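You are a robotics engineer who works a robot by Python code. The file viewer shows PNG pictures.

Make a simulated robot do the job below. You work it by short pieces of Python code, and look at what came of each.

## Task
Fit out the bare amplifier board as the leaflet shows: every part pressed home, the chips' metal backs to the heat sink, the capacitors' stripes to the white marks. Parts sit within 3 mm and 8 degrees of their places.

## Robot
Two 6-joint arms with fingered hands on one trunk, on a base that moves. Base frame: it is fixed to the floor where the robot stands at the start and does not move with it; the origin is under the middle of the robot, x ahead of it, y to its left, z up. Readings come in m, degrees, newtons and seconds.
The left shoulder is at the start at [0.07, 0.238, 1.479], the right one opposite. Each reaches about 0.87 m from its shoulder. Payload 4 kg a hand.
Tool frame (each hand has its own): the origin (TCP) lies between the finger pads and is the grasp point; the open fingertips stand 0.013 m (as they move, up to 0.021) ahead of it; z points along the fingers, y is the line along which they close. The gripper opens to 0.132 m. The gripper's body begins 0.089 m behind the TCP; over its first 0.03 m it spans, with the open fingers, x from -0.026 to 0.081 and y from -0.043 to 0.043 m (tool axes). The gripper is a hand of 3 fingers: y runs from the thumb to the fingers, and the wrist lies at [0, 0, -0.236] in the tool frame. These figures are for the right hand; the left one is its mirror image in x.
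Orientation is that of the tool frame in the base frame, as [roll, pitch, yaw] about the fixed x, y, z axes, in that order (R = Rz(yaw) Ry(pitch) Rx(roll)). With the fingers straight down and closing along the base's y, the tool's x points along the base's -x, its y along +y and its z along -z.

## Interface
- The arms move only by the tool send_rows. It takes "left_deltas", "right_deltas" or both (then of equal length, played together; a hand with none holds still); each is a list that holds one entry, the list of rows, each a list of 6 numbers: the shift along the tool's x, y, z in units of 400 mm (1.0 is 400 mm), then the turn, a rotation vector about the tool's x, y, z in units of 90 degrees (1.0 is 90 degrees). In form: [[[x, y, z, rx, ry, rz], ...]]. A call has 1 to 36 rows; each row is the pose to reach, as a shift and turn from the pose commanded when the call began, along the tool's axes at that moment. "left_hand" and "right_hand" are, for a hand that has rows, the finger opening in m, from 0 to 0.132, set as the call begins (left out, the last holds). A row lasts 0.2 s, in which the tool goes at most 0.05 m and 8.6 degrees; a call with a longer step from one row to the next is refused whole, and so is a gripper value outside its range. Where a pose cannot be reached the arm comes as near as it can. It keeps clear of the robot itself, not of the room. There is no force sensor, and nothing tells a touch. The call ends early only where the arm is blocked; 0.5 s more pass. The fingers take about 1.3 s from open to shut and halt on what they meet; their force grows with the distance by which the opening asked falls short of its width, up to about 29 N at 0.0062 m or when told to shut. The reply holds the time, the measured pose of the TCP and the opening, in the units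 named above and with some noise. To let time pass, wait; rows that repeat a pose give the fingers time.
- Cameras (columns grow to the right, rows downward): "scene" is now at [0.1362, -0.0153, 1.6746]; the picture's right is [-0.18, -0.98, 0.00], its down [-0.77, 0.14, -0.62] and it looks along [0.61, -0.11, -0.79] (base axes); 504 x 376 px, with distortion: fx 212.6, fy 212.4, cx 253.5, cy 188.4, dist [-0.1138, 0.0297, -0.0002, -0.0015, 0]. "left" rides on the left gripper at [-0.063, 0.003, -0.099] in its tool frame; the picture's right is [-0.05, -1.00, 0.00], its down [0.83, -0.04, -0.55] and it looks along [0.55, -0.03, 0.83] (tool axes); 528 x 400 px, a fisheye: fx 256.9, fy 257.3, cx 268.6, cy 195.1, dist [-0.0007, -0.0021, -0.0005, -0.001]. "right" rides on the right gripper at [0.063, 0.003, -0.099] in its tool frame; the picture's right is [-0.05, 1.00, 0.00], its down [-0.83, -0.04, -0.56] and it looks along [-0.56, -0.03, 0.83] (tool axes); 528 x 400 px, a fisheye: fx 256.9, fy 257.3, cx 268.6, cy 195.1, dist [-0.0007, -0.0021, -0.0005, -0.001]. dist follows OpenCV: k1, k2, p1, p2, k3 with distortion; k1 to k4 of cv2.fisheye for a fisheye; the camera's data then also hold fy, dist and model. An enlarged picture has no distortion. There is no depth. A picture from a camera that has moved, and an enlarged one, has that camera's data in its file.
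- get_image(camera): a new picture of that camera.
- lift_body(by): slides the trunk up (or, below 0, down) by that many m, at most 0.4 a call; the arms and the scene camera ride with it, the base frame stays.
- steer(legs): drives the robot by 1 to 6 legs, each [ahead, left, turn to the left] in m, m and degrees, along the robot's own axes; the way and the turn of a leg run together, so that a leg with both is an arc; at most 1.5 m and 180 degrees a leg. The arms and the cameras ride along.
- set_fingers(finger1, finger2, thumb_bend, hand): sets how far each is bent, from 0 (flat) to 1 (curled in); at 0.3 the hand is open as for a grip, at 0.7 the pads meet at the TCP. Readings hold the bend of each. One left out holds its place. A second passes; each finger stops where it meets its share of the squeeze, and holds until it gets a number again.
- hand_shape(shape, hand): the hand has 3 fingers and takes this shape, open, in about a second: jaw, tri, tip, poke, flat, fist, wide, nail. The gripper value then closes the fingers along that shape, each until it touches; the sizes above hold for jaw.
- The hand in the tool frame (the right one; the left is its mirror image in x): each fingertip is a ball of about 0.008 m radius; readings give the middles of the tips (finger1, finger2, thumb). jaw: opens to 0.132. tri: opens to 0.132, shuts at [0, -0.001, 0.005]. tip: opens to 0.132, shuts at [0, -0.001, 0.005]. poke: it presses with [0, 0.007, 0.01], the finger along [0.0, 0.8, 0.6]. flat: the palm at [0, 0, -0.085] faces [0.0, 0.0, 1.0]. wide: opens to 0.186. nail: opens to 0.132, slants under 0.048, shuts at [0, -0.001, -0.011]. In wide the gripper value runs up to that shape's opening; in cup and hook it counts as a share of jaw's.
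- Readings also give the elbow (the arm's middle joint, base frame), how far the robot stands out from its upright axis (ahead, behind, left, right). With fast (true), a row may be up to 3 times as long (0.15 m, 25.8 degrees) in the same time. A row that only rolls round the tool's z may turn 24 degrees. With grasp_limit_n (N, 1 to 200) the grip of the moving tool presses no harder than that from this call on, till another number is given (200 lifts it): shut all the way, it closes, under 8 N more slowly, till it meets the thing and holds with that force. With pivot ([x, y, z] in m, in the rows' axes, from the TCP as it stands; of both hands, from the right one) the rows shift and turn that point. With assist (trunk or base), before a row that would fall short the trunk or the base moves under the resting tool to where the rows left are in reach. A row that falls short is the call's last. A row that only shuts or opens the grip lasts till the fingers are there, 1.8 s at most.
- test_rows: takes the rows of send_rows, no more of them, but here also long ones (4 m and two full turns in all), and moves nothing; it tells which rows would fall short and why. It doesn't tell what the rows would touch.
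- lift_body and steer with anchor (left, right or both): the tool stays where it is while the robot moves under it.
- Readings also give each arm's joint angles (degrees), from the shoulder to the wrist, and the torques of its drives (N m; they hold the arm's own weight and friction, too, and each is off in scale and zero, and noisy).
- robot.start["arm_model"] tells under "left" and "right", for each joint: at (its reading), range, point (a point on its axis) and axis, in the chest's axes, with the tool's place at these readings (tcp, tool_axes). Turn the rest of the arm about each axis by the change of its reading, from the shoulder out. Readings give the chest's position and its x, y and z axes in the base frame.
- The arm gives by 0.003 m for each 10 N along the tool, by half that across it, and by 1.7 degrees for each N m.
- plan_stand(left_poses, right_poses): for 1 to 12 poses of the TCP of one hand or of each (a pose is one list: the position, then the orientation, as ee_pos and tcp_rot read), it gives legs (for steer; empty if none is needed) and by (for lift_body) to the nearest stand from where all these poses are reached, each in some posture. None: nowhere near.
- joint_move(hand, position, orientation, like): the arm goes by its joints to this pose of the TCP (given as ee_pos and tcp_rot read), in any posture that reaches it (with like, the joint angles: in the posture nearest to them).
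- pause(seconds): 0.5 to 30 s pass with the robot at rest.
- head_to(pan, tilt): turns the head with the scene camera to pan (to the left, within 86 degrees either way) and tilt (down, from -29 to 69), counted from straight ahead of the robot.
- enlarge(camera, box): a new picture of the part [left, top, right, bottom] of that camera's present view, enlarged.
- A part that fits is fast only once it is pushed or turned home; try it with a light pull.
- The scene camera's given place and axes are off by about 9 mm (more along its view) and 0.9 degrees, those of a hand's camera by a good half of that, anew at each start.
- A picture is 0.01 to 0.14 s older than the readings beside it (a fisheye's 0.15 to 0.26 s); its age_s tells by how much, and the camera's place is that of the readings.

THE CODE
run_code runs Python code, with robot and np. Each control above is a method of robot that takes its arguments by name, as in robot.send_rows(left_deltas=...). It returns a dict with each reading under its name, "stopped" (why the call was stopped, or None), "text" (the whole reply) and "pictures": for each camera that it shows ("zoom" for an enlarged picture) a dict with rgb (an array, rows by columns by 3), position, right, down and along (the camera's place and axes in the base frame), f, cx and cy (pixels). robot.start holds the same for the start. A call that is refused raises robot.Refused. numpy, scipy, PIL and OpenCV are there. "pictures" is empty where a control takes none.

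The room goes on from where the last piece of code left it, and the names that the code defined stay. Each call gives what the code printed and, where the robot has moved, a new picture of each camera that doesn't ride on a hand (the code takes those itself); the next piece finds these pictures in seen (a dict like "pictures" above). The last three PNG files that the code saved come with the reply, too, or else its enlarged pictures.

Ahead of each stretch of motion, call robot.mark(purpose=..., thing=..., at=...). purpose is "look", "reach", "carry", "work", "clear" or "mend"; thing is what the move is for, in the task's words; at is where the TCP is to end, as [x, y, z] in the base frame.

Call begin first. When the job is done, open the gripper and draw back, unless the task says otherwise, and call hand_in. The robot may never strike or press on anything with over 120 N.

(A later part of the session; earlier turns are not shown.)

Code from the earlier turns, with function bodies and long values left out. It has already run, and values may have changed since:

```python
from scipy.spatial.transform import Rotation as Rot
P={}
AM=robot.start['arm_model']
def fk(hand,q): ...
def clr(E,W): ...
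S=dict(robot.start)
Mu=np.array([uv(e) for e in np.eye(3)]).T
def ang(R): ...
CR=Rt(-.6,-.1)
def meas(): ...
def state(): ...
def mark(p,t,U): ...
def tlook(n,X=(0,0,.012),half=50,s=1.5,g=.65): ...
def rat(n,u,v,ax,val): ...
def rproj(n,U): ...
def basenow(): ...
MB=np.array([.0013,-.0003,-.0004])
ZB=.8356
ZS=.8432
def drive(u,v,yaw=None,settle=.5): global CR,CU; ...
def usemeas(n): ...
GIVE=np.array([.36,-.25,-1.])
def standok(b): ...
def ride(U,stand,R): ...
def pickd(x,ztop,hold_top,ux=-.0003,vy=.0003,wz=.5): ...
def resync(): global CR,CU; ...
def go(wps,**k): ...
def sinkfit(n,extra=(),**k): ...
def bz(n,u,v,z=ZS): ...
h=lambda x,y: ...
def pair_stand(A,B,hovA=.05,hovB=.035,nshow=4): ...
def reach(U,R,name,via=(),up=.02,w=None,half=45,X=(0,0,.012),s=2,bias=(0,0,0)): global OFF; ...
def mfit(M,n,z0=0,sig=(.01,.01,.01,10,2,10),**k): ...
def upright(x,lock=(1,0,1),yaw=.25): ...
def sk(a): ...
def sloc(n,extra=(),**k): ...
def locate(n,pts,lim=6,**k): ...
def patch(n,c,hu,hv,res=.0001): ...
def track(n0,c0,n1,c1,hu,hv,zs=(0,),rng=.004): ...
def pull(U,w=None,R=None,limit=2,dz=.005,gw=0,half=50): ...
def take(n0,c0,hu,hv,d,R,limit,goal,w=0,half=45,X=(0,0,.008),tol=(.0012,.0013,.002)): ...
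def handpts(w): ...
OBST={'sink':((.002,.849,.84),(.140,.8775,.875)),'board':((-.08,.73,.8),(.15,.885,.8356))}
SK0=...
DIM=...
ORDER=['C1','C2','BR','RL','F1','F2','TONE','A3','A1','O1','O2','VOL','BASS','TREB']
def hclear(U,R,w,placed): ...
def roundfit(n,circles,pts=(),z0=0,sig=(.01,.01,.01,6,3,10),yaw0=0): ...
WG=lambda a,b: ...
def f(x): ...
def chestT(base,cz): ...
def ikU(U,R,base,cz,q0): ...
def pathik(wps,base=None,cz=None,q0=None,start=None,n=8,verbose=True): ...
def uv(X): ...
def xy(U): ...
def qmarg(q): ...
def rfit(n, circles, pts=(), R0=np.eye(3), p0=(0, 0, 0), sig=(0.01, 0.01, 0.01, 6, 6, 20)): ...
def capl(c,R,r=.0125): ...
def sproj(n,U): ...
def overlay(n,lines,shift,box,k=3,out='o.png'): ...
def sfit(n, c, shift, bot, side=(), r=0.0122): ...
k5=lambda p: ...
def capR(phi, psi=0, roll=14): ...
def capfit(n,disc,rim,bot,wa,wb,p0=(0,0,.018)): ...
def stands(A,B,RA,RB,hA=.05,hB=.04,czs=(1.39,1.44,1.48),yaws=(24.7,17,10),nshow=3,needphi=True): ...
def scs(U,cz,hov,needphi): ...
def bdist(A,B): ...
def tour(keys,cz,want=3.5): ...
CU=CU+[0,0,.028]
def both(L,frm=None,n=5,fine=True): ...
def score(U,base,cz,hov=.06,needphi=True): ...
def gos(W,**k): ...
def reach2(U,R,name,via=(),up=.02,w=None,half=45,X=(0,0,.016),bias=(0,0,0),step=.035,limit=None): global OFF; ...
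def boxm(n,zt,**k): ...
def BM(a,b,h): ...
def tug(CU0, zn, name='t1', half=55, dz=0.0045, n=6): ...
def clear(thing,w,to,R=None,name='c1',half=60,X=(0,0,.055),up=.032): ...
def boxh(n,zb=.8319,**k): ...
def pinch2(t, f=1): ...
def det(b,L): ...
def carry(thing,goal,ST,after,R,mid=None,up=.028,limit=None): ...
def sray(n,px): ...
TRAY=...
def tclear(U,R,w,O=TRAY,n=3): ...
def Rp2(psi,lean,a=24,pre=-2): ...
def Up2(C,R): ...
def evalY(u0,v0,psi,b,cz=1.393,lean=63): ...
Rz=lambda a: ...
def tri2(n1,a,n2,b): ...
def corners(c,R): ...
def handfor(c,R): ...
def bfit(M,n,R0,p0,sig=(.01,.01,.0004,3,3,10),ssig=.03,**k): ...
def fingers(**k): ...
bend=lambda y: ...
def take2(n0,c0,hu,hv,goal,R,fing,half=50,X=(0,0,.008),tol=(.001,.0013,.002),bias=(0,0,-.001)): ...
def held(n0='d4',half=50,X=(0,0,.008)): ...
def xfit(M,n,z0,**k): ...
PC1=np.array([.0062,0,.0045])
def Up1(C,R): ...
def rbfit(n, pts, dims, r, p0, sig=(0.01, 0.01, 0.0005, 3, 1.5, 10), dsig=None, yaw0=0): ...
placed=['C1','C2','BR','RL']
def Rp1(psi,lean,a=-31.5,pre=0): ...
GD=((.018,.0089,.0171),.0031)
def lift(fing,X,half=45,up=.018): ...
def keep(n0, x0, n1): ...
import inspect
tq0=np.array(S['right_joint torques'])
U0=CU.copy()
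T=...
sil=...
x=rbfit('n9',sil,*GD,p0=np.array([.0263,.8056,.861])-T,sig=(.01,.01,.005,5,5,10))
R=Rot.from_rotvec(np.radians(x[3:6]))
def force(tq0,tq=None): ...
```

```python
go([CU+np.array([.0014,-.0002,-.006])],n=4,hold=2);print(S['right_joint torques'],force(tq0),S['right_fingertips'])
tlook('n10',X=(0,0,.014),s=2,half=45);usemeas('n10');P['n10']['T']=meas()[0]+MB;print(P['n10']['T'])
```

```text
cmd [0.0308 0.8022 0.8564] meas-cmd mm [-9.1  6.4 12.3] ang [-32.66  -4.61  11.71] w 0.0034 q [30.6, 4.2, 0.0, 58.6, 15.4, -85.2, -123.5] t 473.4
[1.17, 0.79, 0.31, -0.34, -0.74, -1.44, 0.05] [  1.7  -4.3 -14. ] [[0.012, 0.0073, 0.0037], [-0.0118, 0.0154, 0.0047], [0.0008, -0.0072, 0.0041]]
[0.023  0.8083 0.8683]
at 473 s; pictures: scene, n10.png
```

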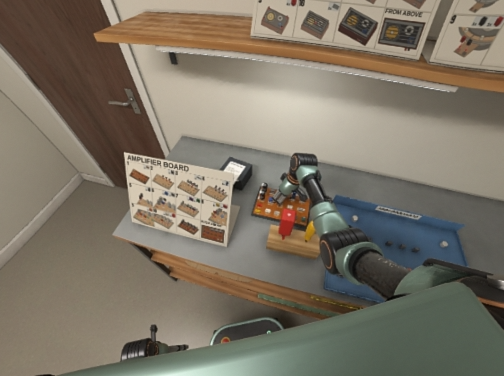

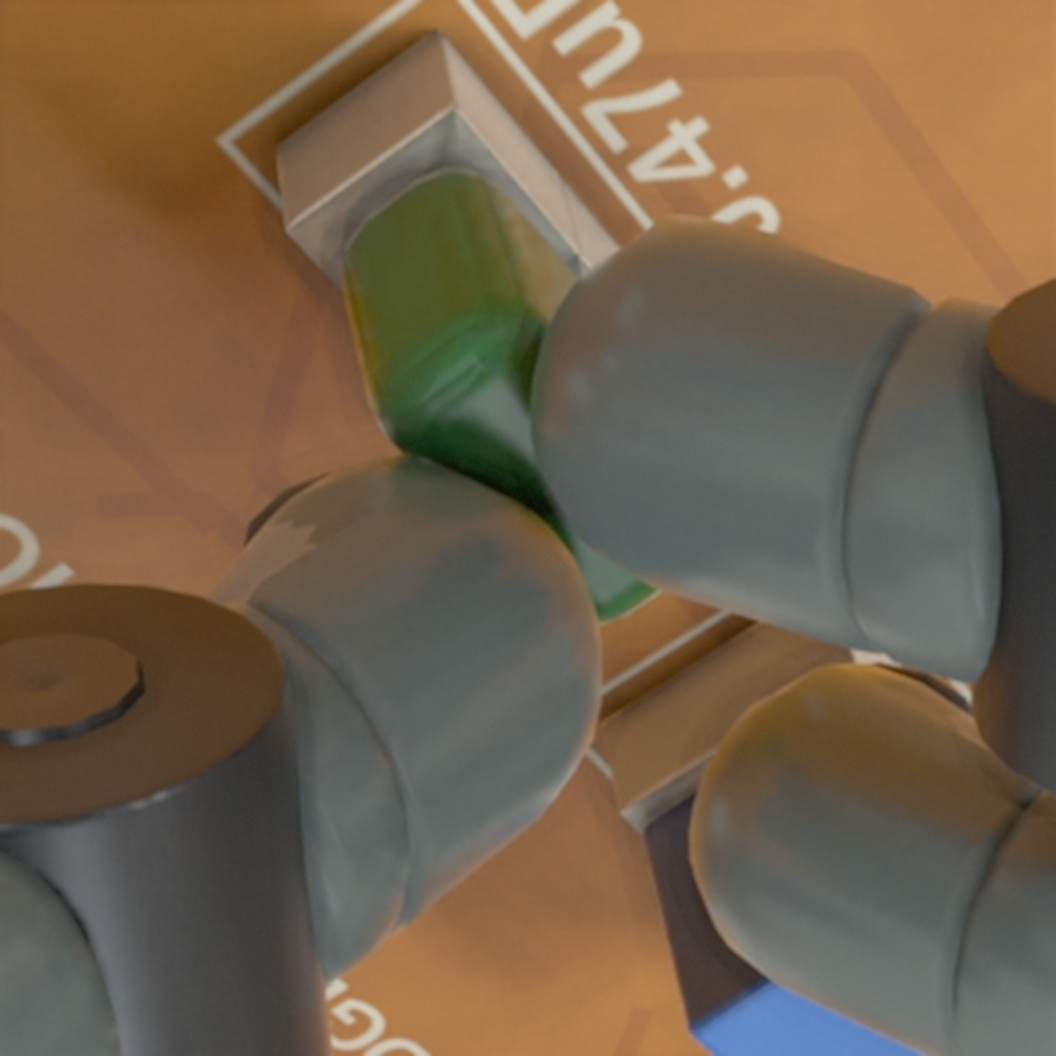

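```python
T=locate('n10',[((.0381,.8122,ZB),(220,142)),((.0361,.8105,ZS),(286,229)),((.0361,.8006,ZS),(455,109)),((.0361,.8006,ZB),(437,31))])
sil=[(345,260),(345,294),(360,355),(382,420),(402,450),(610,620),(652,596),(575,274),(527,217),(490,181),(458,170),(420,180),(370,219)]
x=rbfit('n10',sil,*GD,p0=np.array([.0263,.8056,.861])-T,sig=(.01,.01,.005,5,5,10))
R=Rot.from_rotvec(np.radians(x[3:6]));print(x[:3]+T,'bottom',x[:3]+T+R.apply([0,0,-.0171]))
for n in ['n1','n2','d2','d3','d4','n3','n4','n5']:
    if n in P: p=P[n];print(n,p['CU'],ang(p['CR']).round(1),p.get('T'),p['S']['right_gripper_width'],p['S']['robot x, y, heading'],p['S']['right_joint angles'],p['S']['clock'])
print(TRAY);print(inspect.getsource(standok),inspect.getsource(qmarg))
```

```text
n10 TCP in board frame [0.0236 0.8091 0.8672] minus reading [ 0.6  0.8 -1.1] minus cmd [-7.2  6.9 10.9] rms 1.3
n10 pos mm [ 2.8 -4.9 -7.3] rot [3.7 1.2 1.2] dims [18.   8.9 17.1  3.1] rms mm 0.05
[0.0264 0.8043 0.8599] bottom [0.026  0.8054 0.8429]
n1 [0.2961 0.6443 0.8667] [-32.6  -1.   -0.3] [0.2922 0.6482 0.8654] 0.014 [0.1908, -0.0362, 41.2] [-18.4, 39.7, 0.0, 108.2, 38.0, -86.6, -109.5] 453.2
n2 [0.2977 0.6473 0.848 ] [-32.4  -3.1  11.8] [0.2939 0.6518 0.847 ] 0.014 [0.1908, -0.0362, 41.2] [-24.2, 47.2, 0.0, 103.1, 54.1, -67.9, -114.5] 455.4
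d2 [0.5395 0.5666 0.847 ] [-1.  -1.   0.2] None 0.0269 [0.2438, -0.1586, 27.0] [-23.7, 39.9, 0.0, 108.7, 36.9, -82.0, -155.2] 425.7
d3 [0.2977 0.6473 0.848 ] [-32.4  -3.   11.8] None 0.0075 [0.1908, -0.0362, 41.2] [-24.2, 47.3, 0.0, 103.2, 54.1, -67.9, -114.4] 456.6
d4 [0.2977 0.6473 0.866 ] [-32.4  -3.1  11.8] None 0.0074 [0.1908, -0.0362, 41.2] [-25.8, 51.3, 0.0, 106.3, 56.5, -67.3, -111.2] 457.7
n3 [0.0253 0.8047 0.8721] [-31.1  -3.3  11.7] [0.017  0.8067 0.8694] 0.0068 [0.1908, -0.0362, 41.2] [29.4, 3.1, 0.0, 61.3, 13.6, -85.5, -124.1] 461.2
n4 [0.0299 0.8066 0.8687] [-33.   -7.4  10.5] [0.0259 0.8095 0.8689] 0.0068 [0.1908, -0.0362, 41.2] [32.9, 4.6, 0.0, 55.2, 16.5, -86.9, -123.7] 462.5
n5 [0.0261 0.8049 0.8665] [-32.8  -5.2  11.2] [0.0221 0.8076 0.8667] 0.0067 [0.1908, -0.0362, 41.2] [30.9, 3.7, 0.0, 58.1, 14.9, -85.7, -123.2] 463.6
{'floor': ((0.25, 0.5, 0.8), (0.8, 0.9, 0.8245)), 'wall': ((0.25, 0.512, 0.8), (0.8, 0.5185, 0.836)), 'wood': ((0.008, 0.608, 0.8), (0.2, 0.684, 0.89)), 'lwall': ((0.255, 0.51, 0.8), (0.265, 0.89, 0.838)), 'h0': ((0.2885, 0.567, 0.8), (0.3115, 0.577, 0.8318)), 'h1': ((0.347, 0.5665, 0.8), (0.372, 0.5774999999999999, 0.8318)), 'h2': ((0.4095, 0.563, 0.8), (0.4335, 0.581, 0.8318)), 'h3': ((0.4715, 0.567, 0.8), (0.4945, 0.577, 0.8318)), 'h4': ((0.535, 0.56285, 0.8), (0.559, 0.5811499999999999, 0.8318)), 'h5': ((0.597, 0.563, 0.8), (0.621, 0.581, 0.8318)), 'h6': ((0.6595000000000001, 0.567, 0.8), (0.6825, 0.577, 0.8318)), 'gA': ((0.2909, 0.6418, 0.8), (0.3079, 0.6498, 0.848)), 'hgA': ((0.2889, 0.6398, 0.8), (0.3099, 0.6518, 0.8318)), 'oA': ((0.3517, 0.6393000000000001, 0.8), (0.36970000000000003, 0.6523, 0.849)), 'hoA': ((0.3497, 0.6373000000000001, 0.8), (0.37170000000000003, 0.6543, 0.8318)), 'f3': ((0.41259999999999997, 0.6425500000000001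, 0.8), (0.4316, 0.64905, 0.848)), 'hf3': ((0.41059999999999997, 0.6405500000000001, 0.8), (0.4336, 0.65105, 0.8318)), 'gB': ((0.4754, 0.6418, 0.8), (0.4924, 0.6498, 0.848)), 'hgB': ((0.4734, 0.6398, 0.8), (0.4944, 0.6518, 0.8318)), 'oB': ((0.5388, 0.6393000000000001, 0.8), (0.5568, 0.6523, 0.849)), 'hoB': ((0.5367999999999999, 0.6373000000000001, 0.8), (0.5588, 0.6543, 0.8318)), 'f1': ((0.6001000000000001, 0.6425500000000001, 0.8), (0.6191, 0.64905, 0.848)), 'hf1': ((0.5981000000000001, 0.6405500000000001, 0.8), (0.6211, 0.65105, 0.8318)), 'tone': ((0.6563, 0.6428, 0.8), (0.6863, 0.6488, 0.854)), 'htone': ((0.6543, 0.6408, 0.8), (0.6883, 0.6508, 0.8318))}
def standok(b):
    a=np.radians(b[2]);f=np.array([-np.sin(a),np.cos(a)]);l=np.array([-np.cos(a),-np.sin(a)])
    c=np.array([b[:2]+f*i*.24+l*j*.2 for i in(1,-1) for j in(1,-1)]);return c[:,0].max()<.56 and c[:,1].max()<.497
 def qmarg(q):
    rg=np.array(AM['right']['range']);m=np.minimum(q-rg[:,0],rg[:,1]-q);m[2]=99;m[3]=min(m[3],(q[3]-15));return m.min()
at 473 s; pictures: none, as the robot has not moved
```

```python
if 'F1' not in placed: placed.append('F1')
cz=S['chest position'][2];print(cz,basenow(),AM['right']['range'])
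def standsearch(L,us,vs,ys,q0s,n=6,frm=None):
    frm=basenow() if frm is None else frm;out=[]
    for yy in ys:
        for u_ in us:
            for v_ in vs:
                b=np.array([u_,v_,yy])
                if not standok(b): continue
                sc=[];qs=[]
                for (U,R),q0 in zip(L,q0s):
                    q,e,E,W=ikU(U,R,b,cz,np.array(q0,float));m=min(qmarg(q),q[1]+13,clr(E,W)*400) if e<1 else -99;sc.append(m);qs.append(q.round(0).tolist())
                    if m<0: break
                if len(sc)==len(L): out.append((min(min(sc),10)-20*np.hypot(*(b-frm)[:2])-.08*abs(yy-frm[2]),np.round(sc,1),b,qs))
    out.sort(key=lambda t:-t[0])
    for o in out[:n]: print(round(o[0],1),o[1],o[2].round(3),o[3])
Rg=Rp1(-.7,12);Ug=Up1((.4839,.6458,.8425),Rg);Rf=Rp1(0,11);Uf=Up1((.0683,.8056,.858),Rf)
qa=[-24,47,0,103,54,-68,-114];qb=[30,4,0,58,15,-85,-123]
standsearch([(Ug,Rg),(Ug+[0,0,.04],Rg),(Uf,Rf),(Uf+[0,0,.03],Rf)],np.arange(.04,.2,.02),np.arange(.14,.23,.015),(11,14,17,20,23,26.2),[qa,qa,qb,qb])
b=basenow()
for U,R,q0 in[(Ug,Rg,qa),(Uf,Rf,qb)]:
    q,e,E,W=ikU(U,R,b,cz,np.array(q0,float));print(q.round(0),e,clr(E,W))
print(hclear(Uf-[0,0,.006],Rf,.006,placed),tclear(Ug,Rg,.014,O={k:v for k,v in TRAY.items() if k not in('gB','gA')}))
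```

```text
1.3937 [ 0.0844  0.175  26.2   ] [[-66.0, 170.0], [-23.0, 147.0], [0.0, 0.0], [2.0, 144.0], [-164.0, 164.0], [-115.0, 115.0], [-172.0, 172.0]]
9.4 [28.8 30.4 13.9 13.9] [ 0.08  0.17 20.  ] [[-25.0, 61.0, 0.0, 81.0, 79.0, -60.0, -143.0], [-36.0, 75.0, 0.0, 88.0, 91.0, -51.0, -139.0], [35.0, 1.0, 0.0, 50.0, 11.0, -82.0, -130.0], [34.0, 1.0, 0.0, 57.0, 11.0, -88.0, -129.0]]
9.3 [27.7 21.  17.7 18. ] [ 0.08   0.155 23.   ] [[-28.0, 64.0, 0.0, 79.0, 84.0, -56.0, -144.0], [-45.0, 83.0, 0.0, 86.0, 104.0, -42.0, -143.0], [35.0, 5.0, 0.0, 50.0, 14.0, -82.0, -130.0], [34.0, 5.0, 0.0, 57.0, 14.0, -87.0, -128.0]]
9.3 [30.3 19.6 13.4 13.4] [ 0.08   0.185 20.   ] [[-30.0, 64.0, 0.0, 84.0, 81.0, -56.0, -142.0], [-46.0, 84.0, 0.0, 91.0, 100.0, -41.0, -139.0], [31.0, 0.0, 0.0, 56.0, 11.0, -84.0, -129.0], [31.0, 0.0, 0.0, 63.0, 11.0, -90.0, -128.0]]
9.2 [31.6 24.7 15.7 15.9] [ 0.1    0.155 23.   ] [[-28.0, 63.0, 0.0, 82.0, 81.0, -57.0, -140.0], [-41.0, 80.0, 0.0, 89.0, 96.0, -45.0, -137.0], [37.0, 3.0, 0.0, 46.0, 13.0, -80.0, -129.0], [36.0, 3.0, 0.0, 54.0, 13.0, -86.0, -127.0]]
9.2 [32.3 32.9 11.9 11.9] [ 0.1   0.17 20.  ] [[-24.0, 59.0, 0.0, 84.0, 75.0, -61.0, -140.0], [-33.0, 73.0, 0.0, 91.0, 86.0, -54.0, -135.0], [37.0, -1.0, 0.0, 47.0, 10.0, -80.0, -129.0], [36.0, -1.0, 0.0, 55.0, 9.0, -87.0, -128.0]]
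9.1 [34.  24.5 11.3 11.2] [ 0.1    0.185 20.   ] [[-29.0, 62.0, 0.0, 87.0, 77.0, -57.0, -138.0], [-42.0, 79.0, 0.0, 94.0, 91.0, -45.0, -133.0], [33.0, -2.0, 0.0, 54.0, 9.0, -83.0, -128.0], [32.0, -2.0, 0.0, 60.0, 9.0, -89.0, -127.0]]
[ -48.   76.    0.   84.  101.  -39. -144.] 6.252730000043519e-13 0.32863812799899444
[  28.    7.    0.   62.   17.  -85. -126.] 5.571128054731845e-12 0.055694507853797176
clip2:0.6 hgB:6.5#0 floor:9.5#0 f3:20.7#44
at 473 s; pictures: none, as the robot has not moved
```

```python
for lean in (9,11,13,15,18):
    R=Rp1(0,lean);print(lean,[hclear(Up1((.0683+du,.8056,z),R),R,.005,placed) for du in(0,.002) for z in(.8545,.852)], '| F1',hclear(Up1((.0263,.8056,.8477),R),R,.004,['C1','C2','BR','RL']),ang(R).round(1))
```

```text
9 ['clip2:1.2', 'clip2:0.5', 'clip2:2.1', 'clip2:1.5'] | F1 F1:-0.5 [-31.4  -2.5   8.8]
11 ['clip2:1.4', 'clip2:0.8', 'clip2:2.4', 'clip2:1.9'] | F1 F1:-0.5 [-31.4  -3.   10.7]
13 ['clip2:1.7', 'clip2:1.3', 'clip2:2.8', 'clip2:2.5'] | F1 F1:-0.5 [-31.4  -3.6  12.7]
15 ['clip2:2.0', 'clip2:1.7', 'tab3:3.2', 'tab3:2.0'] | F1 F1:-0.5 [-31.3  -4.1  14.6]
18 ['tab3:2.4', 'tab3:1.5', 'tab3:0.7', 'tab3:-0.3'] | F1 tab2:-1.4 [-31.2  -4.9  17.5]
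at 473 s; pictures: none, as the robot has not moved
```

```python
Rg=Rp1(-.7,13);Ug=Up1((.4849,.6458,.843),Rg)
W=[(np.array([.03,.80,.91]),CR),(np.array([.24,.78,.92]),Rg),(Ug+[-.03,.03,.05],Rg),(Ug+[0,0,.02],Rg),(Ug,Rg)]
pathik(W,n=4)
pathik(W,n=4,base=np.array([.0844,.175,20.]))
```

```text
at [0.03 0.8  0.91] q [  30.    5.    0.   67.   16.  -94. -121.] err 0.0 clr 0.067 elbow [0.208 0.518 1.132]
 at [0.24 0.78 0.92] q [   8.   36.    0.   87.   48.  -90. -123.] err 0.0 clr 0.166 elbow [0.409 0.484 1.143]
 at [0.451 0.679 0.899] q [ -53.   90.    0.   87.  116.  -36. -144.] err 10.9 clr 0.314 elbow [0.546 0.5   1.371]
 at [0.481 0.649 0.869] q [ -62.   90.    0.   85.  127.  -29. -157.] err 6.3 clr 0.337 elbow [0.548 0.496 1.368]
 at [0.481 0.649 0.849] q [ -48.   76.    0.   83.  104.  -38. -147.] err 0.0 clr 0.334 elbow [0.563 0.445 1.321]
 min [ -62.    4.    0.   59.   16.  -96. -157.] max [  30.   90.    0.   93.  127.  -28. -121.] maxstep 27.0 err 10.9 clr 0.047
 at [0.03 0.8  0.91] q [  35.   -3.    0.   58.   10.  -91. -125.] err 0.0 clr 0.072 elbow [0.197 0.513 1.151]
 at [0.24 0.78 0.92] q [  17.   25.    0.   82.   37.  -96. -130.] err 0.0 clr 0.16 elbow [0.372 0.473 1.125]
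 at [0.451 0.679 0.899] q [ -24.   67.    0.   89.   81.  -62. -135.] err 0.0 clr 0.316 elbow [0.569 0.401 1.268]
 at [0.481 0.649 0.869] q [ -31.   68.    0.   86.   86.  -55. -141.] err 0.0 clr 0.337 elbow [0.576 0.389 1.277]
 at [0.481 0.649 0.849] q [ -26.   62.    0.   82.   81.  -58. -143.] err 0.0 clr 0.334 elbow [0.563 0.381 1.246]
 min [ -31.   -3.    0.   48.   10.  -97. -143.] max [  37.   68.    0.   90.   86.  -55. -125.] maxstep 13.0 err 0.0 clr 0.053
at 473 s; pictures: none, as the robot has not moved
```

```python
mark('clear','green capacitor in F1',(.03,.795,.915))
gos([np.array([.0262,.8045,.8745]),np.array([.0262,.8035,.885])],n=4,hold=0,blend=.003,quiet=True)
gos([(np.array([.035,.795,.915]),Rp1(0,12))],grip=.014,n=2,hold=1)
tlook('c1',X=(0,0,.055),half=55,s=2);usemeas('c1');P['c1']['T']=meas()[0]+MB;print(P['c1']['T'])
```

```text
cmd [0.035 0.795 0.915] meas-cmd mm [-7.5  1.6  0.5] ang [-31.24  -3.45  11.69] w 0.0138 q [26.3, 4.3, 0.0, 74.2, 14.9, -95.3, -121.9] t 475.6
[0.0288 0.7963 0.9151]
at 476 s; pictures: scene, c1.png
```

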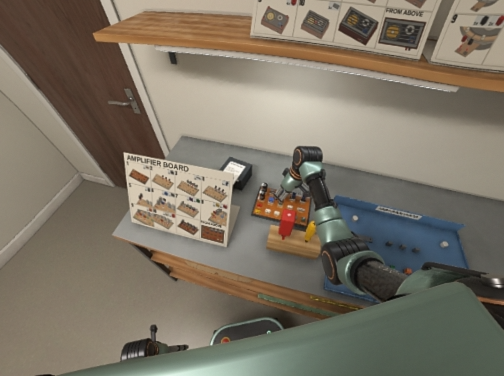

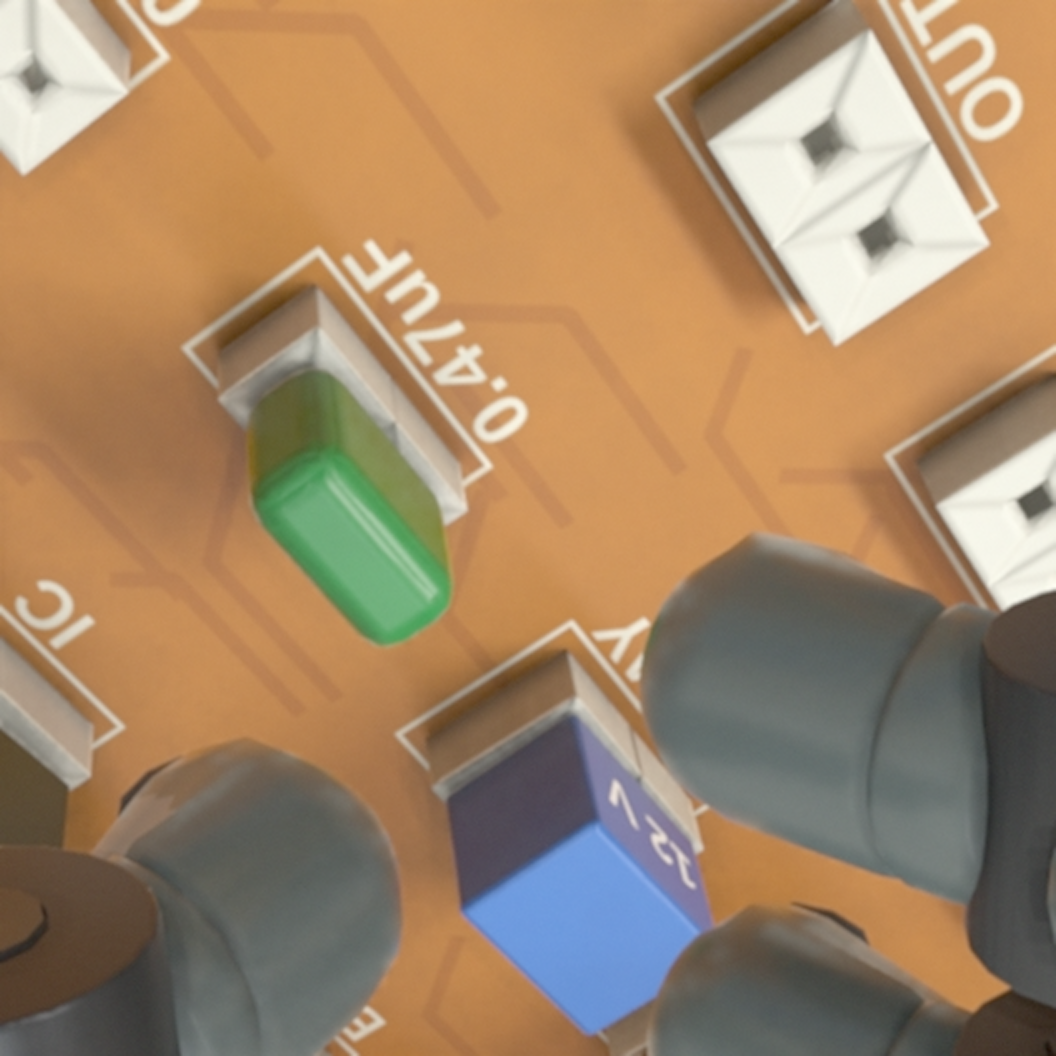

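```python
T=locate('c1',[((.0381,.8122,ZB),(184,348)),((.0381,.7985,ZB),(319,249)),((.0147,.7985,ZB),(490,467)),((-.0026,.8213,ZB),(399,735)),((-.0026,.8013,ZB),(572,623)),((.0327,.7697,ZB),(658,97)),((.0089,.752,ZB),(996,207)),((.0135,.8407,ZB),(122,726))])
sil=[(250,420),(248,460),(256,510),(300,567),(365,637),(388,645),(425,630),(450,602),(451,570),(442,522),(400,463),(345,385),(322,372),(285,384)]
x=rbfit('c1',sil,*GD,p0=np.array([.0263,.8056,.8603])-T,sig=(.01,.01,.002,5,5,10))
R=Rot.from_rotvec(np.radians(x[3:6]));print(x[:3]+T,'bottom',x[:3]+T+R.apply([0,0,-.0171]))
mark('reach','second green capacitor',Ug)
drive(.09,.172,19.)
Uh=Ug+[0,0,.017]
reach2(Uh,Rg,'n1',via=[(np.array([.25,.775,.92]),Rg),(Ug+[-.04,.04,.06],Rg)],up=.015,w=None,half=45,X=(0,0,.016))
```

```text
c1 TCP in board frame [0.0306 0.7946 0.9153] minus reading [ 1.8 -1.6  0.2] minus cmd [-4.4 -0.4  0.3] rms 2.8
c1 pos mm [ -3.   10.  -53.8] rot [ 3.2  3.9 -0.7] dims [18.   8.9 17.1  3.1] rms mm 0.1
[0.0276 0.8047 0.8615] bottom [0.0264 0.8056 0.8445]
base [ 0.0854  0.1735 19.4   ] cmd [0.1098 0.7951 0.915 ] meas-cmd mm [-3.2  0.  -0.3] ang [-38.15  -2.77  11.88] w 0.0138 q [26.3, 4.3, 0.0, 74.1, 15.0, -95.3, -122.0] t 476.7
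cmd [0.4827 0.6493 0.8663] meas-cmd mm [-3.3  1.1 -0. ] ang [-32.04  -3.74  12.7 ] w 0.0139 q [-29.1, 66.6, 0.0, 86.6, 83.3, -56.9, -139.9] t 481.1
TCP [0.4807 0.6501 0.8659]
at 481 s; pictures: scene, n1.png
```

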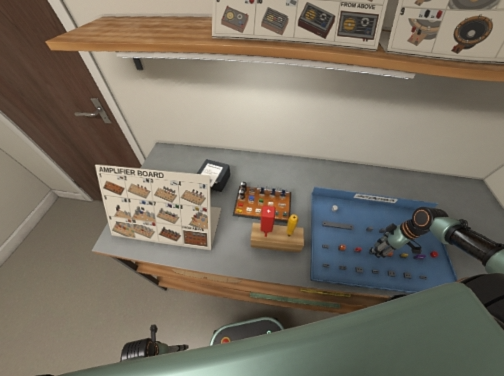

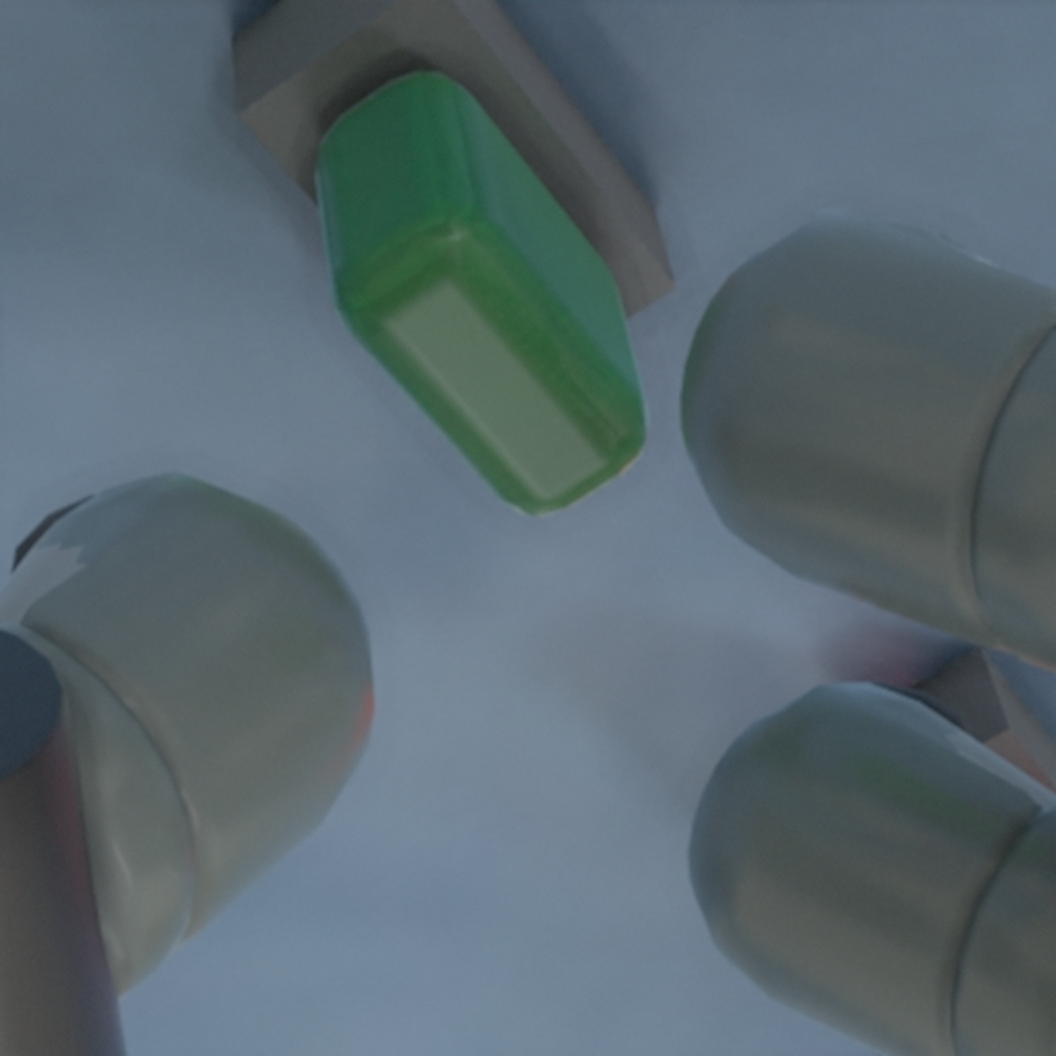

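```python
T=P['n1']['T']
sil=[(317,165),(322,220),(337,305),(360,340),(430,420),(505,500),(535,515),(575,502),(630,465),(646,430),(636,370),(615,280),(540,180),(465,90),(428,71),(385,86),(332,130)]
x=rbfit('n1',sil,*GD,p0=np.array([.4839,.6458,.8489])-T,sig=(.01,.01,.001,3,3,10));print(x[:3]+T)
print('holder',rat('n1',238,112,'z',.8318-T[2])+T,rat('n1',675,285,'z',.8318-T[2])+T)
print('pinch centre rel',Mu@P['n1']['CR']@PC1)
```

```text
n1 pos mm [  3.4  -3.5 -17.5] rot [ 0.5  1.4 -0.7] dims [18.   8.9 17.1  3.1] rms mm 0.07
[0.484  0.6466 0.8484]
holder [0.4953 0.6524 0.8318] [0.4732 0.6407 0.8318]
pinch centre rel [ 0.0041 -0.0033 -0.0056]
at 481 s; pictures: none, as the robot has not moved
```

```python
d=np.array([.0003,-.0002,-.0176])
gos([CU+d*[1,1,.4],CU+d],step=.007,blend=.004,hold=2,quiet=True);tlook('n2',X=(0,0,.008),s=2,half=45);usemeas('n2');P['n2']['T']=meas()[0]+MB;state()
```

```text
cmd [0.483  0.6491 0.8487] meas-cmd mm [-1.7  0.3  2.2] ang [-32.06  -3.77  12.73] w 0.0139 q [-25.8, 61.8, 0.0, 83.4, 79.7, -59.3, -142.3] t 482.6
at 483 s; pictures: scene, n2.png
```

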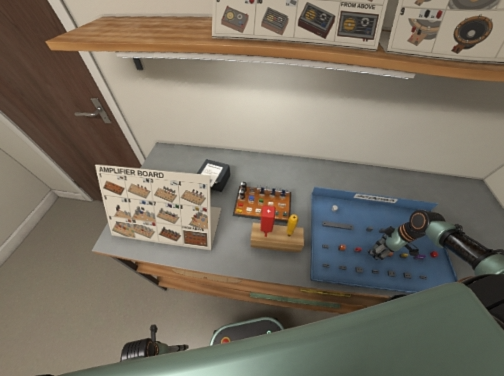

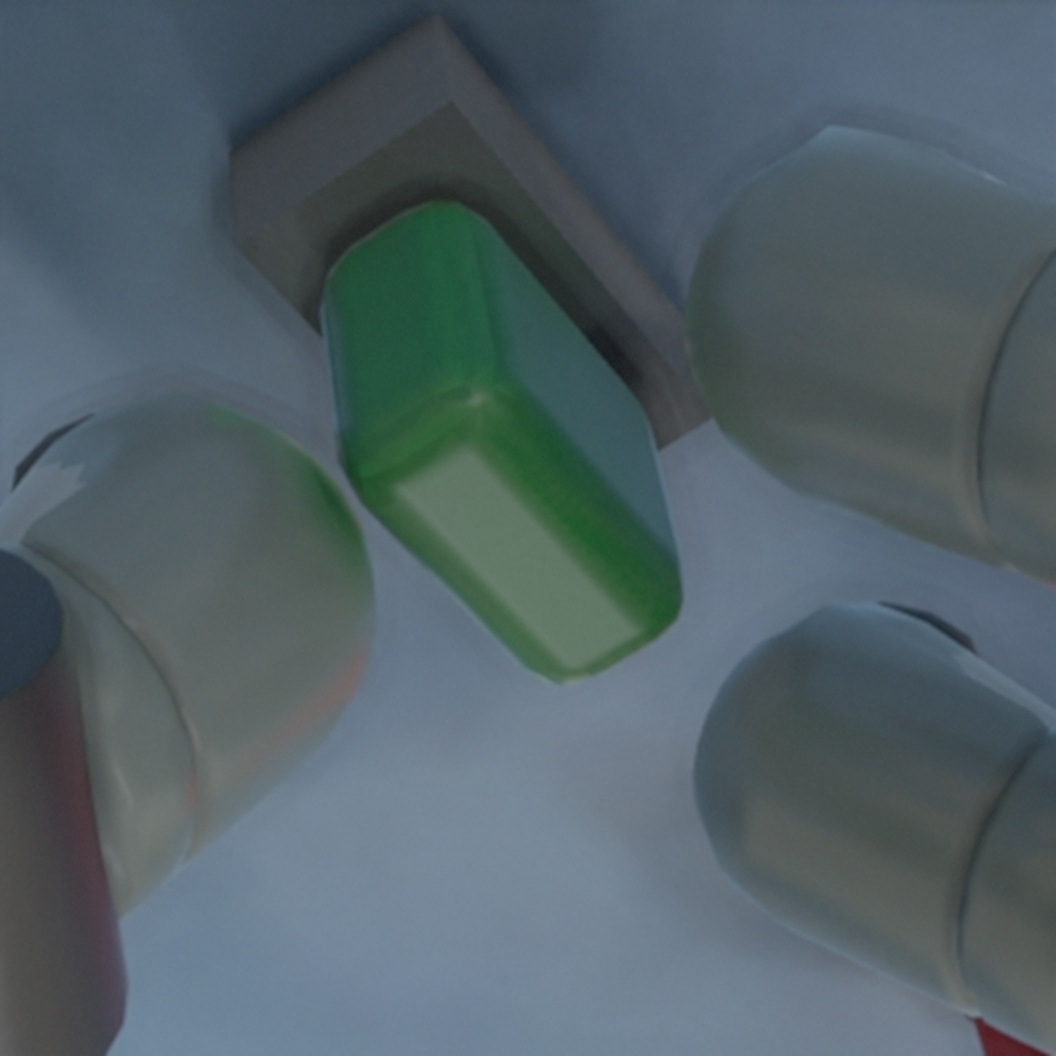

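```python
T=P['n2']['T']
sil=[(322,305),(330,380),(343,462),(366,505),(440,580),(525,665),(562,683),(600,671),(665,632),(683,598),(670,520),(645,412),(565,313),(480,215),(442,201),(395,216),(338,262)]
x=rbfit('n2',sil,*GD,p0=np.array([.484,.6466,.8484])-T,sig=(.01,.01,.001,3,3,10));print(x[:3]+T)
print('pinch centre rel',Mu@P['n2']['CR']@PC1)
```

```text
n2 pos mm [ 2.4 -1.6 -0.9] rot [-0.1 -0.6 -0.7] dims [18.   8.9 17.1  3.1] rms mm 0.05
[0.485  0.6475 0.8496]
pinch centre rel [ 0.0041 -0.0033 -0.0056]
at 483 s; pictures: none, as the robot has not moved
```

```python
go([CU+[-.0005,.0016,-.0014]],n=1,hold=2)
lift(dict(finger1=.716,thumb_bend=.711),X=(0,0,.008),half=45,up=.018)
```

```text
cmd [0.4825 0.6507 0.8473] meas-cmd mm [-2.1  0.5 -0.6] ang [-32.05  -3.82  12.8 ] w 0.0139 q [-24.7, 61.0, 0.0, 82.8, 78.8, -60.0, -142.6] t 483.3
tips [[0.0119, 0.0085, 0.0044], [-0.0118, 0.0154, 0.0047], [0.0003, -0.008, 0.0033]] [0.69, 0.66, 0.7] w 0.0059 t 484.5
[[0.0119, 0.0085, 0.0044], [-0.0118, 0.0154, 0.0047], [0.0003, -0.008, 0.0033]]
at 486 s; pictures: scene, a.png
```

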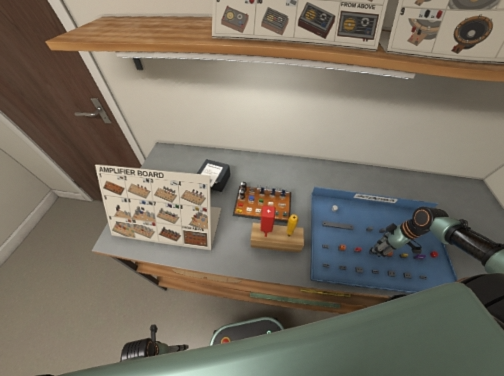

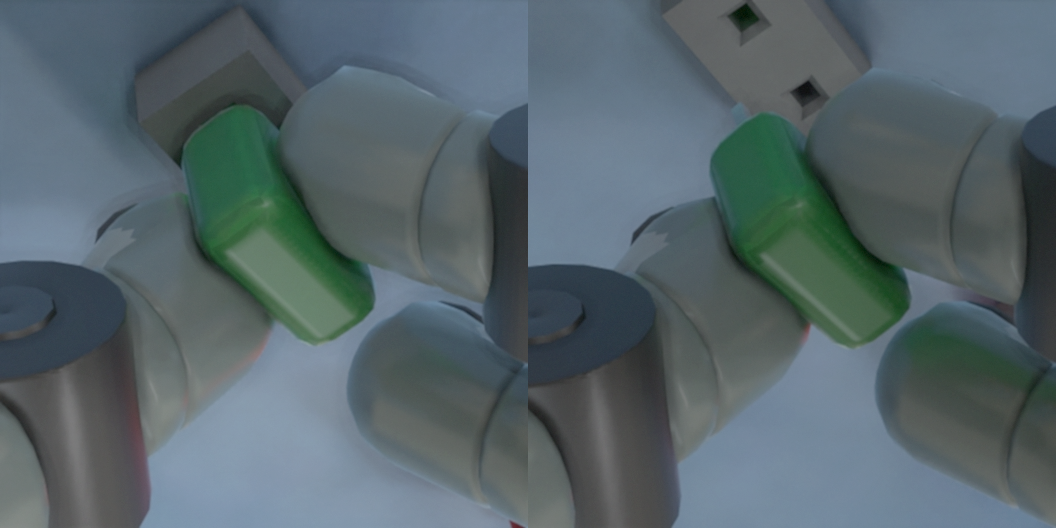

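```python
tlook('n3',X=(0,0,.008),s=2,half=45);usemeas('n3');P['n3']['T']=meas()[0]+MB;state()
```

```text
cmd [0.4825 0.6507 0.8653] meas-cmd mm [-0.9  1.2  0.6] ang [-32.08  -3.75  12.75] w 0.0054 q [-28.7, 66.4, 0.0, 86.0, 83.5, -57.2, -140.5] t 485.9
at 486 s; pictures: n3.png
```

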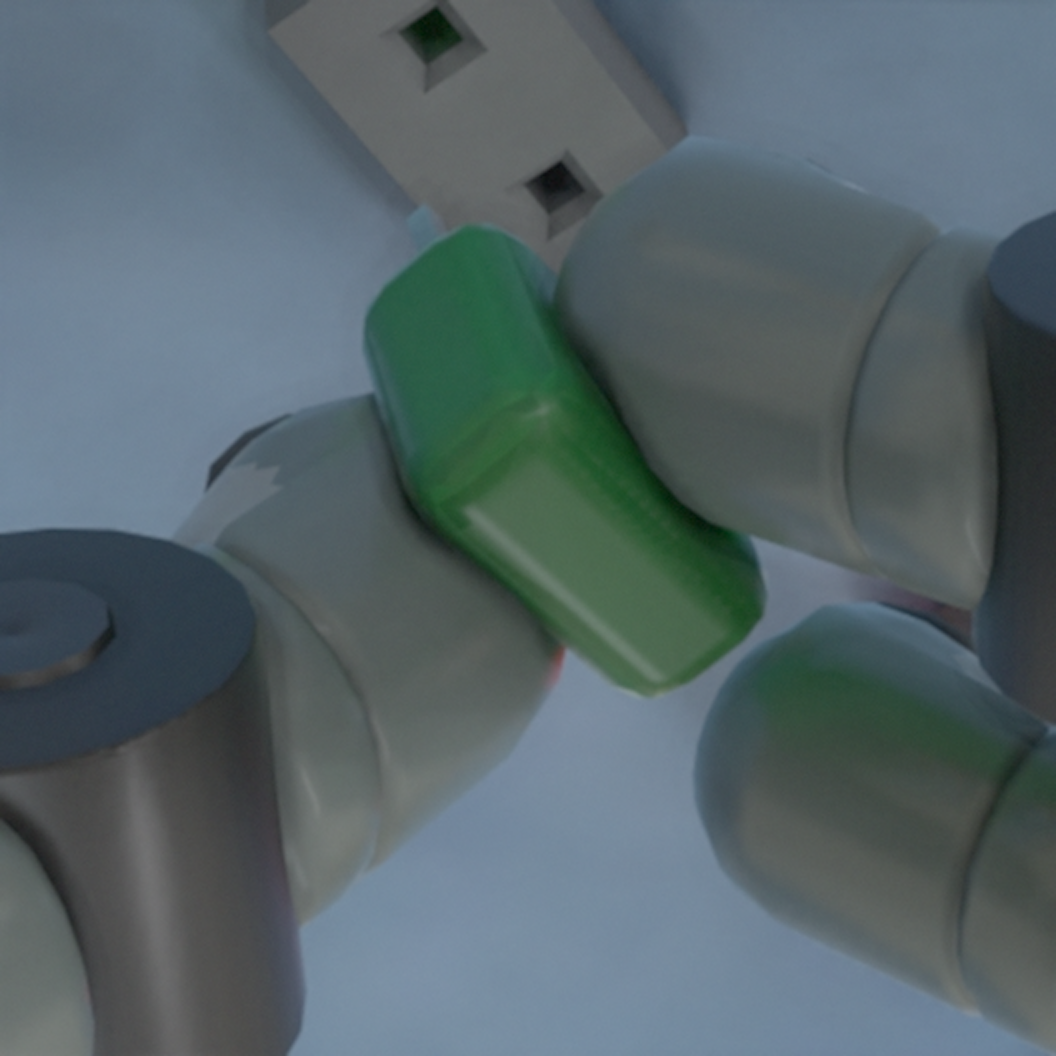

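```python
sil=[(364,330),(373,385),(410,485),(440,530),(565,647),(615,686),(650,696),(690,682),(748,638),(766,600),(752,543),(550,270),(510,235),(475,225),(440,242),(385,290)]
x3=rbfit('n3',sil,*GD,p0=np.array([.003,-.003,.0012]),sig=(.01,.01,.001,15,15,10))
R=Rot.from_rotvec(np.radians(x3[3:6]));print('pin tips',rproj('n3',x3[:3]+R.apply([[.0053,0,-.0239],[.0053,0,-.0171]])))
print(np.array(S['right_fingertips'])@(Mu@P['n3']['CR']).T)
```

```text
n3 pos mm [ 1.9 -5.2  2. ] rot [6.9 0.1 2.9] dims [18.   8.9 17.1  3.1] rms mm 0.06
pin tips [[424.1343 221.7111]
 [451.8455 292.7598]]
[[ 0.0044 -0.0135 -0.0055]
 [-0.0188 -0.0067 -0.0004]
 [ 0.0037  0.0066 -0.0042]]
at 486 s; pictures: none, as the robot has not moved
```

```python
def hclr(U,R,w,placed,n=3):
    H=handpts(w);p=H[:,:3]@(Mu@R).T+U;res={}
    for k,(lo,hi) in OBST.items(): d=np.linalg.norm(np.maximum(0,np.maximum(np.array(lo)-p,p-np.array(hi))),axis=1)-H[:,3];res[k]=(d.min(),d.argmin())
    for k in ORDER:
        c=np.array(SK0[k]);du,dv,zt=DIM[k]
        if k not in placed: du,dv,zt=(.005,.005,.853) if k in('VOL','BASS','TREB') else (du+.003,dv+.003,.8432)
        if k in placed and k in('C1','C2','VOL','BASS','TREB'): d=np.hypot(np.maximum(0,np.linalg.norm(p[:,:2]-c,axis=1)-du/2),np.maximum(0,p[:,2]-zt))
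        else: d=np.linalg.norm(np.c_[np.maximum(0,np.abs(p[:,:2]-c)-[du/2,dv/2]),np.maximum(0,p[:,2]-zt)],axis=1)
        d=d-H[:,3];res[k]=(d.min(),d.argmin())
    return ' '.join(f'{k}:{res[k][0]*1000:.1f}#{res[k][1]}' for k in sorted(res,key=lambda k:res[k][0])[:n])
def turned(x,rv):
    D=Rot.from_rotvec(np.radians(rv));return np.r_[D.apply(x[:3]),np.degrees((D*Rot.from_rotvec(np.radians(x[3:6]))).as_rotvec())],Mu.T@D.as_matrix()@Mu
for rx in (0,-2,-3.5,-5,-7):
    y,D=turned(x3,[rx,0,-2.6]);R=D@P['n3']['CR'];Rr=Rot.from_rotvec(np.radians(y[3:]))
    U=np.array([.0683,.8056,.8432])-(y[:3]+Rr.apply([0,0,-.0171]));print(rx,y[3:].round(1),U,ang(R).round(1),hclr(U,R,.001,placed))
```

```text
0 [ 6.9 -0.   0.4] [0.0666 0.8088 0.8581] [-34.7  -3.5  12.9] F2:2.5#0 tab3:3.6#13 clip2:5.1#9
-2 [4.9 0.  0.3] [0.0666 0.8093 0.858 ] [-34.9  -5.4  12.3] tab3:2.3#13 F2:2.3#0 clip2:4.1#9
-3.5 [3.4 0.1 0.3] [0.0667 0.8097 0.8579] [-35.1  -6.9  11.9] tab3:1.4#13 F2:2.2#0 clip2:3.4#9
-5 [1.9 0.1 0.3] [0.0667 0.8101 0.8578] [-35.2  -8.3  11.5] tab3:0.8#13 F2:2.0#0 clip2:2.8#9
-7 [-0.1  0.2  0.3] [0.0667 0.8106 0.8576] [-35.4 -10.3  10.9] tab3:0.2#13 sink:1.2#11 F2:1.8#0
at 486 s; pictures: none, as the robot has not moved
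```

```python
y,D=turned(x3,[-4,0,-2.6]);Rf=D@CR;Rr=Rot.from_rotvec(np.radians(y[3:]))
Uf=np.array([.0683,.8056,.8432])-(y[:3]+Rr.apply([0,0,-.0171]));print(Uf)
mark('carry','second green capacitor to F2',Uf)
OFF=np.array([-.004,.002,0]);t=Uf+[0,-.001,.017]-OFF
W=[(CU+[-.02,.02,.045],CR),(np.array([.25,.775,.925]),Rf),(t+[.005,-.008,.035],Rf),(t,Rf)];pathik(W,n=4)
gos(W,blend=.04,hold=3,step=.04)
tlook('n4',X=(0,0,.016),s=2,half=50);usemeas('n4');P['n4']['T']=meas()[0]+MB;print(P['n4']['T'],S['right_fingertips'])
```

```text
[0.0667 0.8098 0.8579]
 at [0.462 0.671 0.91 ] q [ -29.   73.    0.   90.   88.  -58. -135.] err 0.0 clr 0.331 elbow [0.582 0.403 1.298]
 at [0.25  0.775 0.925] q [  19.   25.    0.   79.   38.  -99. -128.] err 0.0 clr 0.172 elbow [0.373 0.48  1.129]
 at [0.076 0.799 0.91 ] q [  33.    2.    0.   62.   15.  -94. -125.] err 0.0 clr 0.082 elbow [0.229 0.511 1.142]
 at [0.071 0.807 0.875] q [  36.    1.    0.   50.   15.  -86. -127.] err 0.0 clr 0.075 elbow [0.223 0.522 1.153]
 min [ -29.    1.    0.   50.   15. -100. -140.] max [  36.   73.    0.   91.   88.  -58. -125.] maxstep 17.0 err 0.0 clr 0.075
cmd [0.0707 0.8068 0.8749] meas-cmd mm [-0.7  0.7 -1.2] ang [-35.16  -7.36  11.85] w 0.0058 q [35.5, 1.3, 0.0, 51.7, 14.8, -86.1, -126.8] t 490.2
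[0.0712 0.8073 0.8733] [[0.012, 0.0098, 0.0062], [-0.0118, 0.0154, 0.0047], [0.0003, -0.0065, 0.0019]]
at 490 s; pictures: scene, n4.png
```

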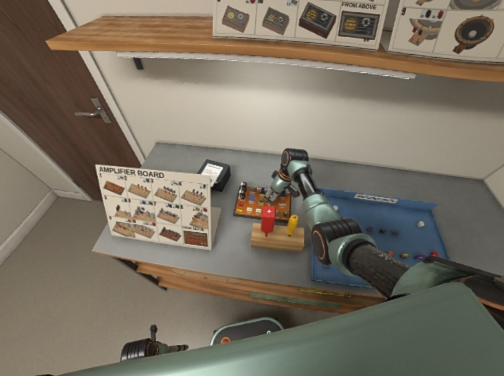

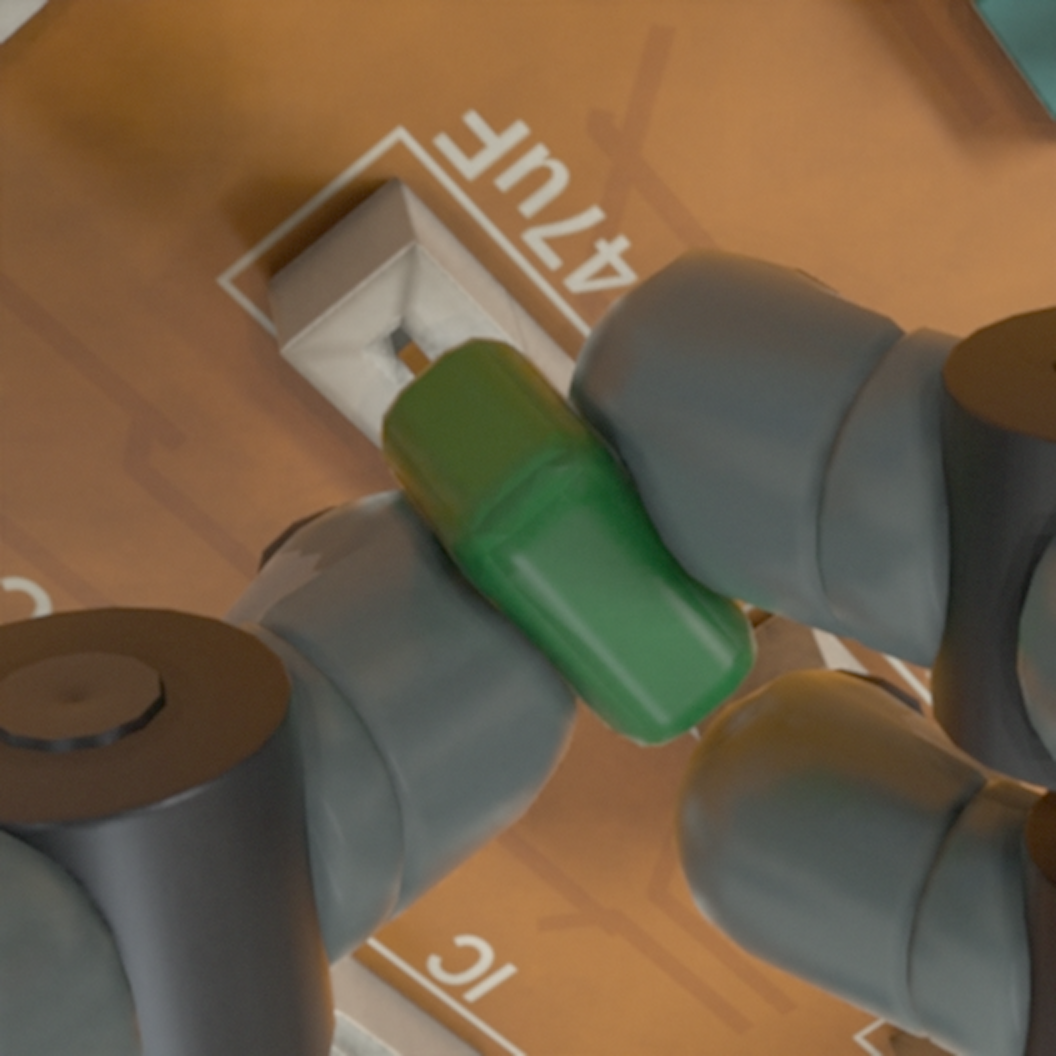

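```python
T=locate('n4',[((.0801,.8122,ZB),(220,280)),((.0801,.7985,ZB),(400,128)),((.0781,.8105,ZS),(281,352)),((.0781,.8006,ZS),(415,243))])
print('hole',bz('n4',400,342,.8415),'RL',bz('n4',855,1040,ZB))
sil=[(383,430),(402,487),(455,558),(500,607),(578,695),(620,733),(652,745),(690,730),(738,690),(754,650),(742,607),(570,397),(525,355),(490,339),(455,348),(400,395)]
x4=rbfit('n4',sil,*GD,p0=np.array([.002,-.005,.002]),sig=(.01,.01,.001,15,15,10))
R=Rot.from_rotvec(np.radians(x4[3:6]));print('pin tips',rproj('n4',x4[:3]+R.apply([[.0053,0,-.0239],[.0053,0,-.0171]])),x4[:3]+R.apply([0,0,-.0239])+T)
print(np.array(S['right_fingertips'])@(Mu@P['n4']['CR']).T)
```

```text
n4 TCP in board frame [0.0705 0.8052 0.8726] minus reading [-0.7 -2.1 -0.7] minus cmd [-0.2 -1.6 -2.3] rms 1.2
hole [0.0729 0.8057] RL [-0.0033  0.8212]
n4 pos mm [ 2.1 -7.3  2.6] rot [13.1  2.8 -3.7] dims [18.   8.9 17.1  3.1] rms mm 0.06
pin tips [[415.4915 361.9927]
 [453.6534 407.1108]] [0.0717 0.8034 0.852 ]
[[ 0.0027 -0.0153 -0.0061]
 [-0.0191 -0.0059  0.    ]
 [ 0.0034  0.005  -0.0031]]
at 490 s; pictures: none, as the robot has not moved
```

```python
for rv in ([-4,-2,3.7],[-6,-3,3.7],[-8,-3,3.7],[-10,-3,3.7],[-8,-1,3.7],[-10,-1,3.7]):
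    y,D=turned(x4,rv);R=D@P['n4']['CR'];Rr=Rot.from_rotvec(np.radians(y[3:]))
    U=np.array([.0681,.8056,.8364])-(y[:3]+Rr.apply([0,0,-.0239]));print(rv,y[3:].round(1),U,ang(R).round(1),hclr(U,R,-.002,placed),'| +4',hclr(U+[0,0,.004],R,-.002,placed,2))
print(handpts(0)[[9,11,13,14,16]])
```

```text
[-4, -2, 3.7] [9.  1.1 0.1] [0.0661 0.8088 0.8568] [-32.  -10.9   8.4] clip2:0.0#10 F2:0.1#0 sink:1.7#11 | +4 clip2:1.1#9 tab2:3.1#11
[-6, -3, 3.7] [7.1 0.  0.1] [0.0657 0.8095 0.8566] [-32.3 -12.6   6.8] clip2:-1.5#10 sink:-0.1#11 F2:0.0#0 | +4 clip2:-0.5#9 tab2:1.5#11
[-8, -3, 3.7] [ 5.1 -0.1  0.1] [0.0657 0.8102 0.8565] [-32.5 -14.5   6.2] clip2:-2.1#10 sink:-2.0#11 F2:-0.1#0 | +4 clip2:-1.6#9 tab2:0.8#11
[-10, -3, 3.7] [ 3.1 -0.1  0. ] [0.0656 0.8109 0.8563] [-32.6 -16.4   5.6] sink:-4.0#11 clip2:-2.6#9 F2:-0.2#0 | +4 clip2:-2.6#9 sink:-1.0#11
[-8, -1, 3.7] [ 5.   1.9 -0.1] [0.0664 0.8102 0.8566] [-32.3 -15.1   8.2] sink:-2.5#11 clip2:-0.8#9 F2:-0.1#0 | +4 clip2:-0.8#9 sink:0.3#11
[-10, -1, 3.7] [ 3.   1.9 -0.2] [0.0664 0.8109 0.8564] [-32.5 -17.    7.5] sink:-4.4#11 clip2:-1.7#9 chip2:-0.3#9 | +4 clip2:-1.7#9 sink:-1.6#11
[[ 0.     -0.0257 -0.024   0.0096]
 [ 0.     -0.0323 -0.033   0.0101]
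 [ 0.     -0.039  -0.042   0.0105]
 [ 0.     -0.039  -0.042   0.0105]
 [ 0.     -0.038  -0.0597  0.0113]]
at 490 s; pictures: none, as the robot has not moved
```

```python
fingers(thumb_bend=.697)
tlook('n5',X=(0,0,.016),s=2,half=50);usemeas('n5');P['n5']['T']=meas()[0]+MB;print(P['n5']['T'],S['right_fingertips'])
```

```text
tips [[0.0127, 0.016, 0.0075], [-0.0118, 0.0154, 0.0047], [-0.0006, -0.0015, -0.0007]] [0.64, 0.66, 0.72] w 0.0079 t 491.5
[0.0711 0.8071 0.8733] [[0.0127, 0.016, 0.0075], [-0.0118, 0.0154, 0.0047], [-0.0006, -0.0015, -0.0007]]
at 491 s; pictures: scene, n5.png
```

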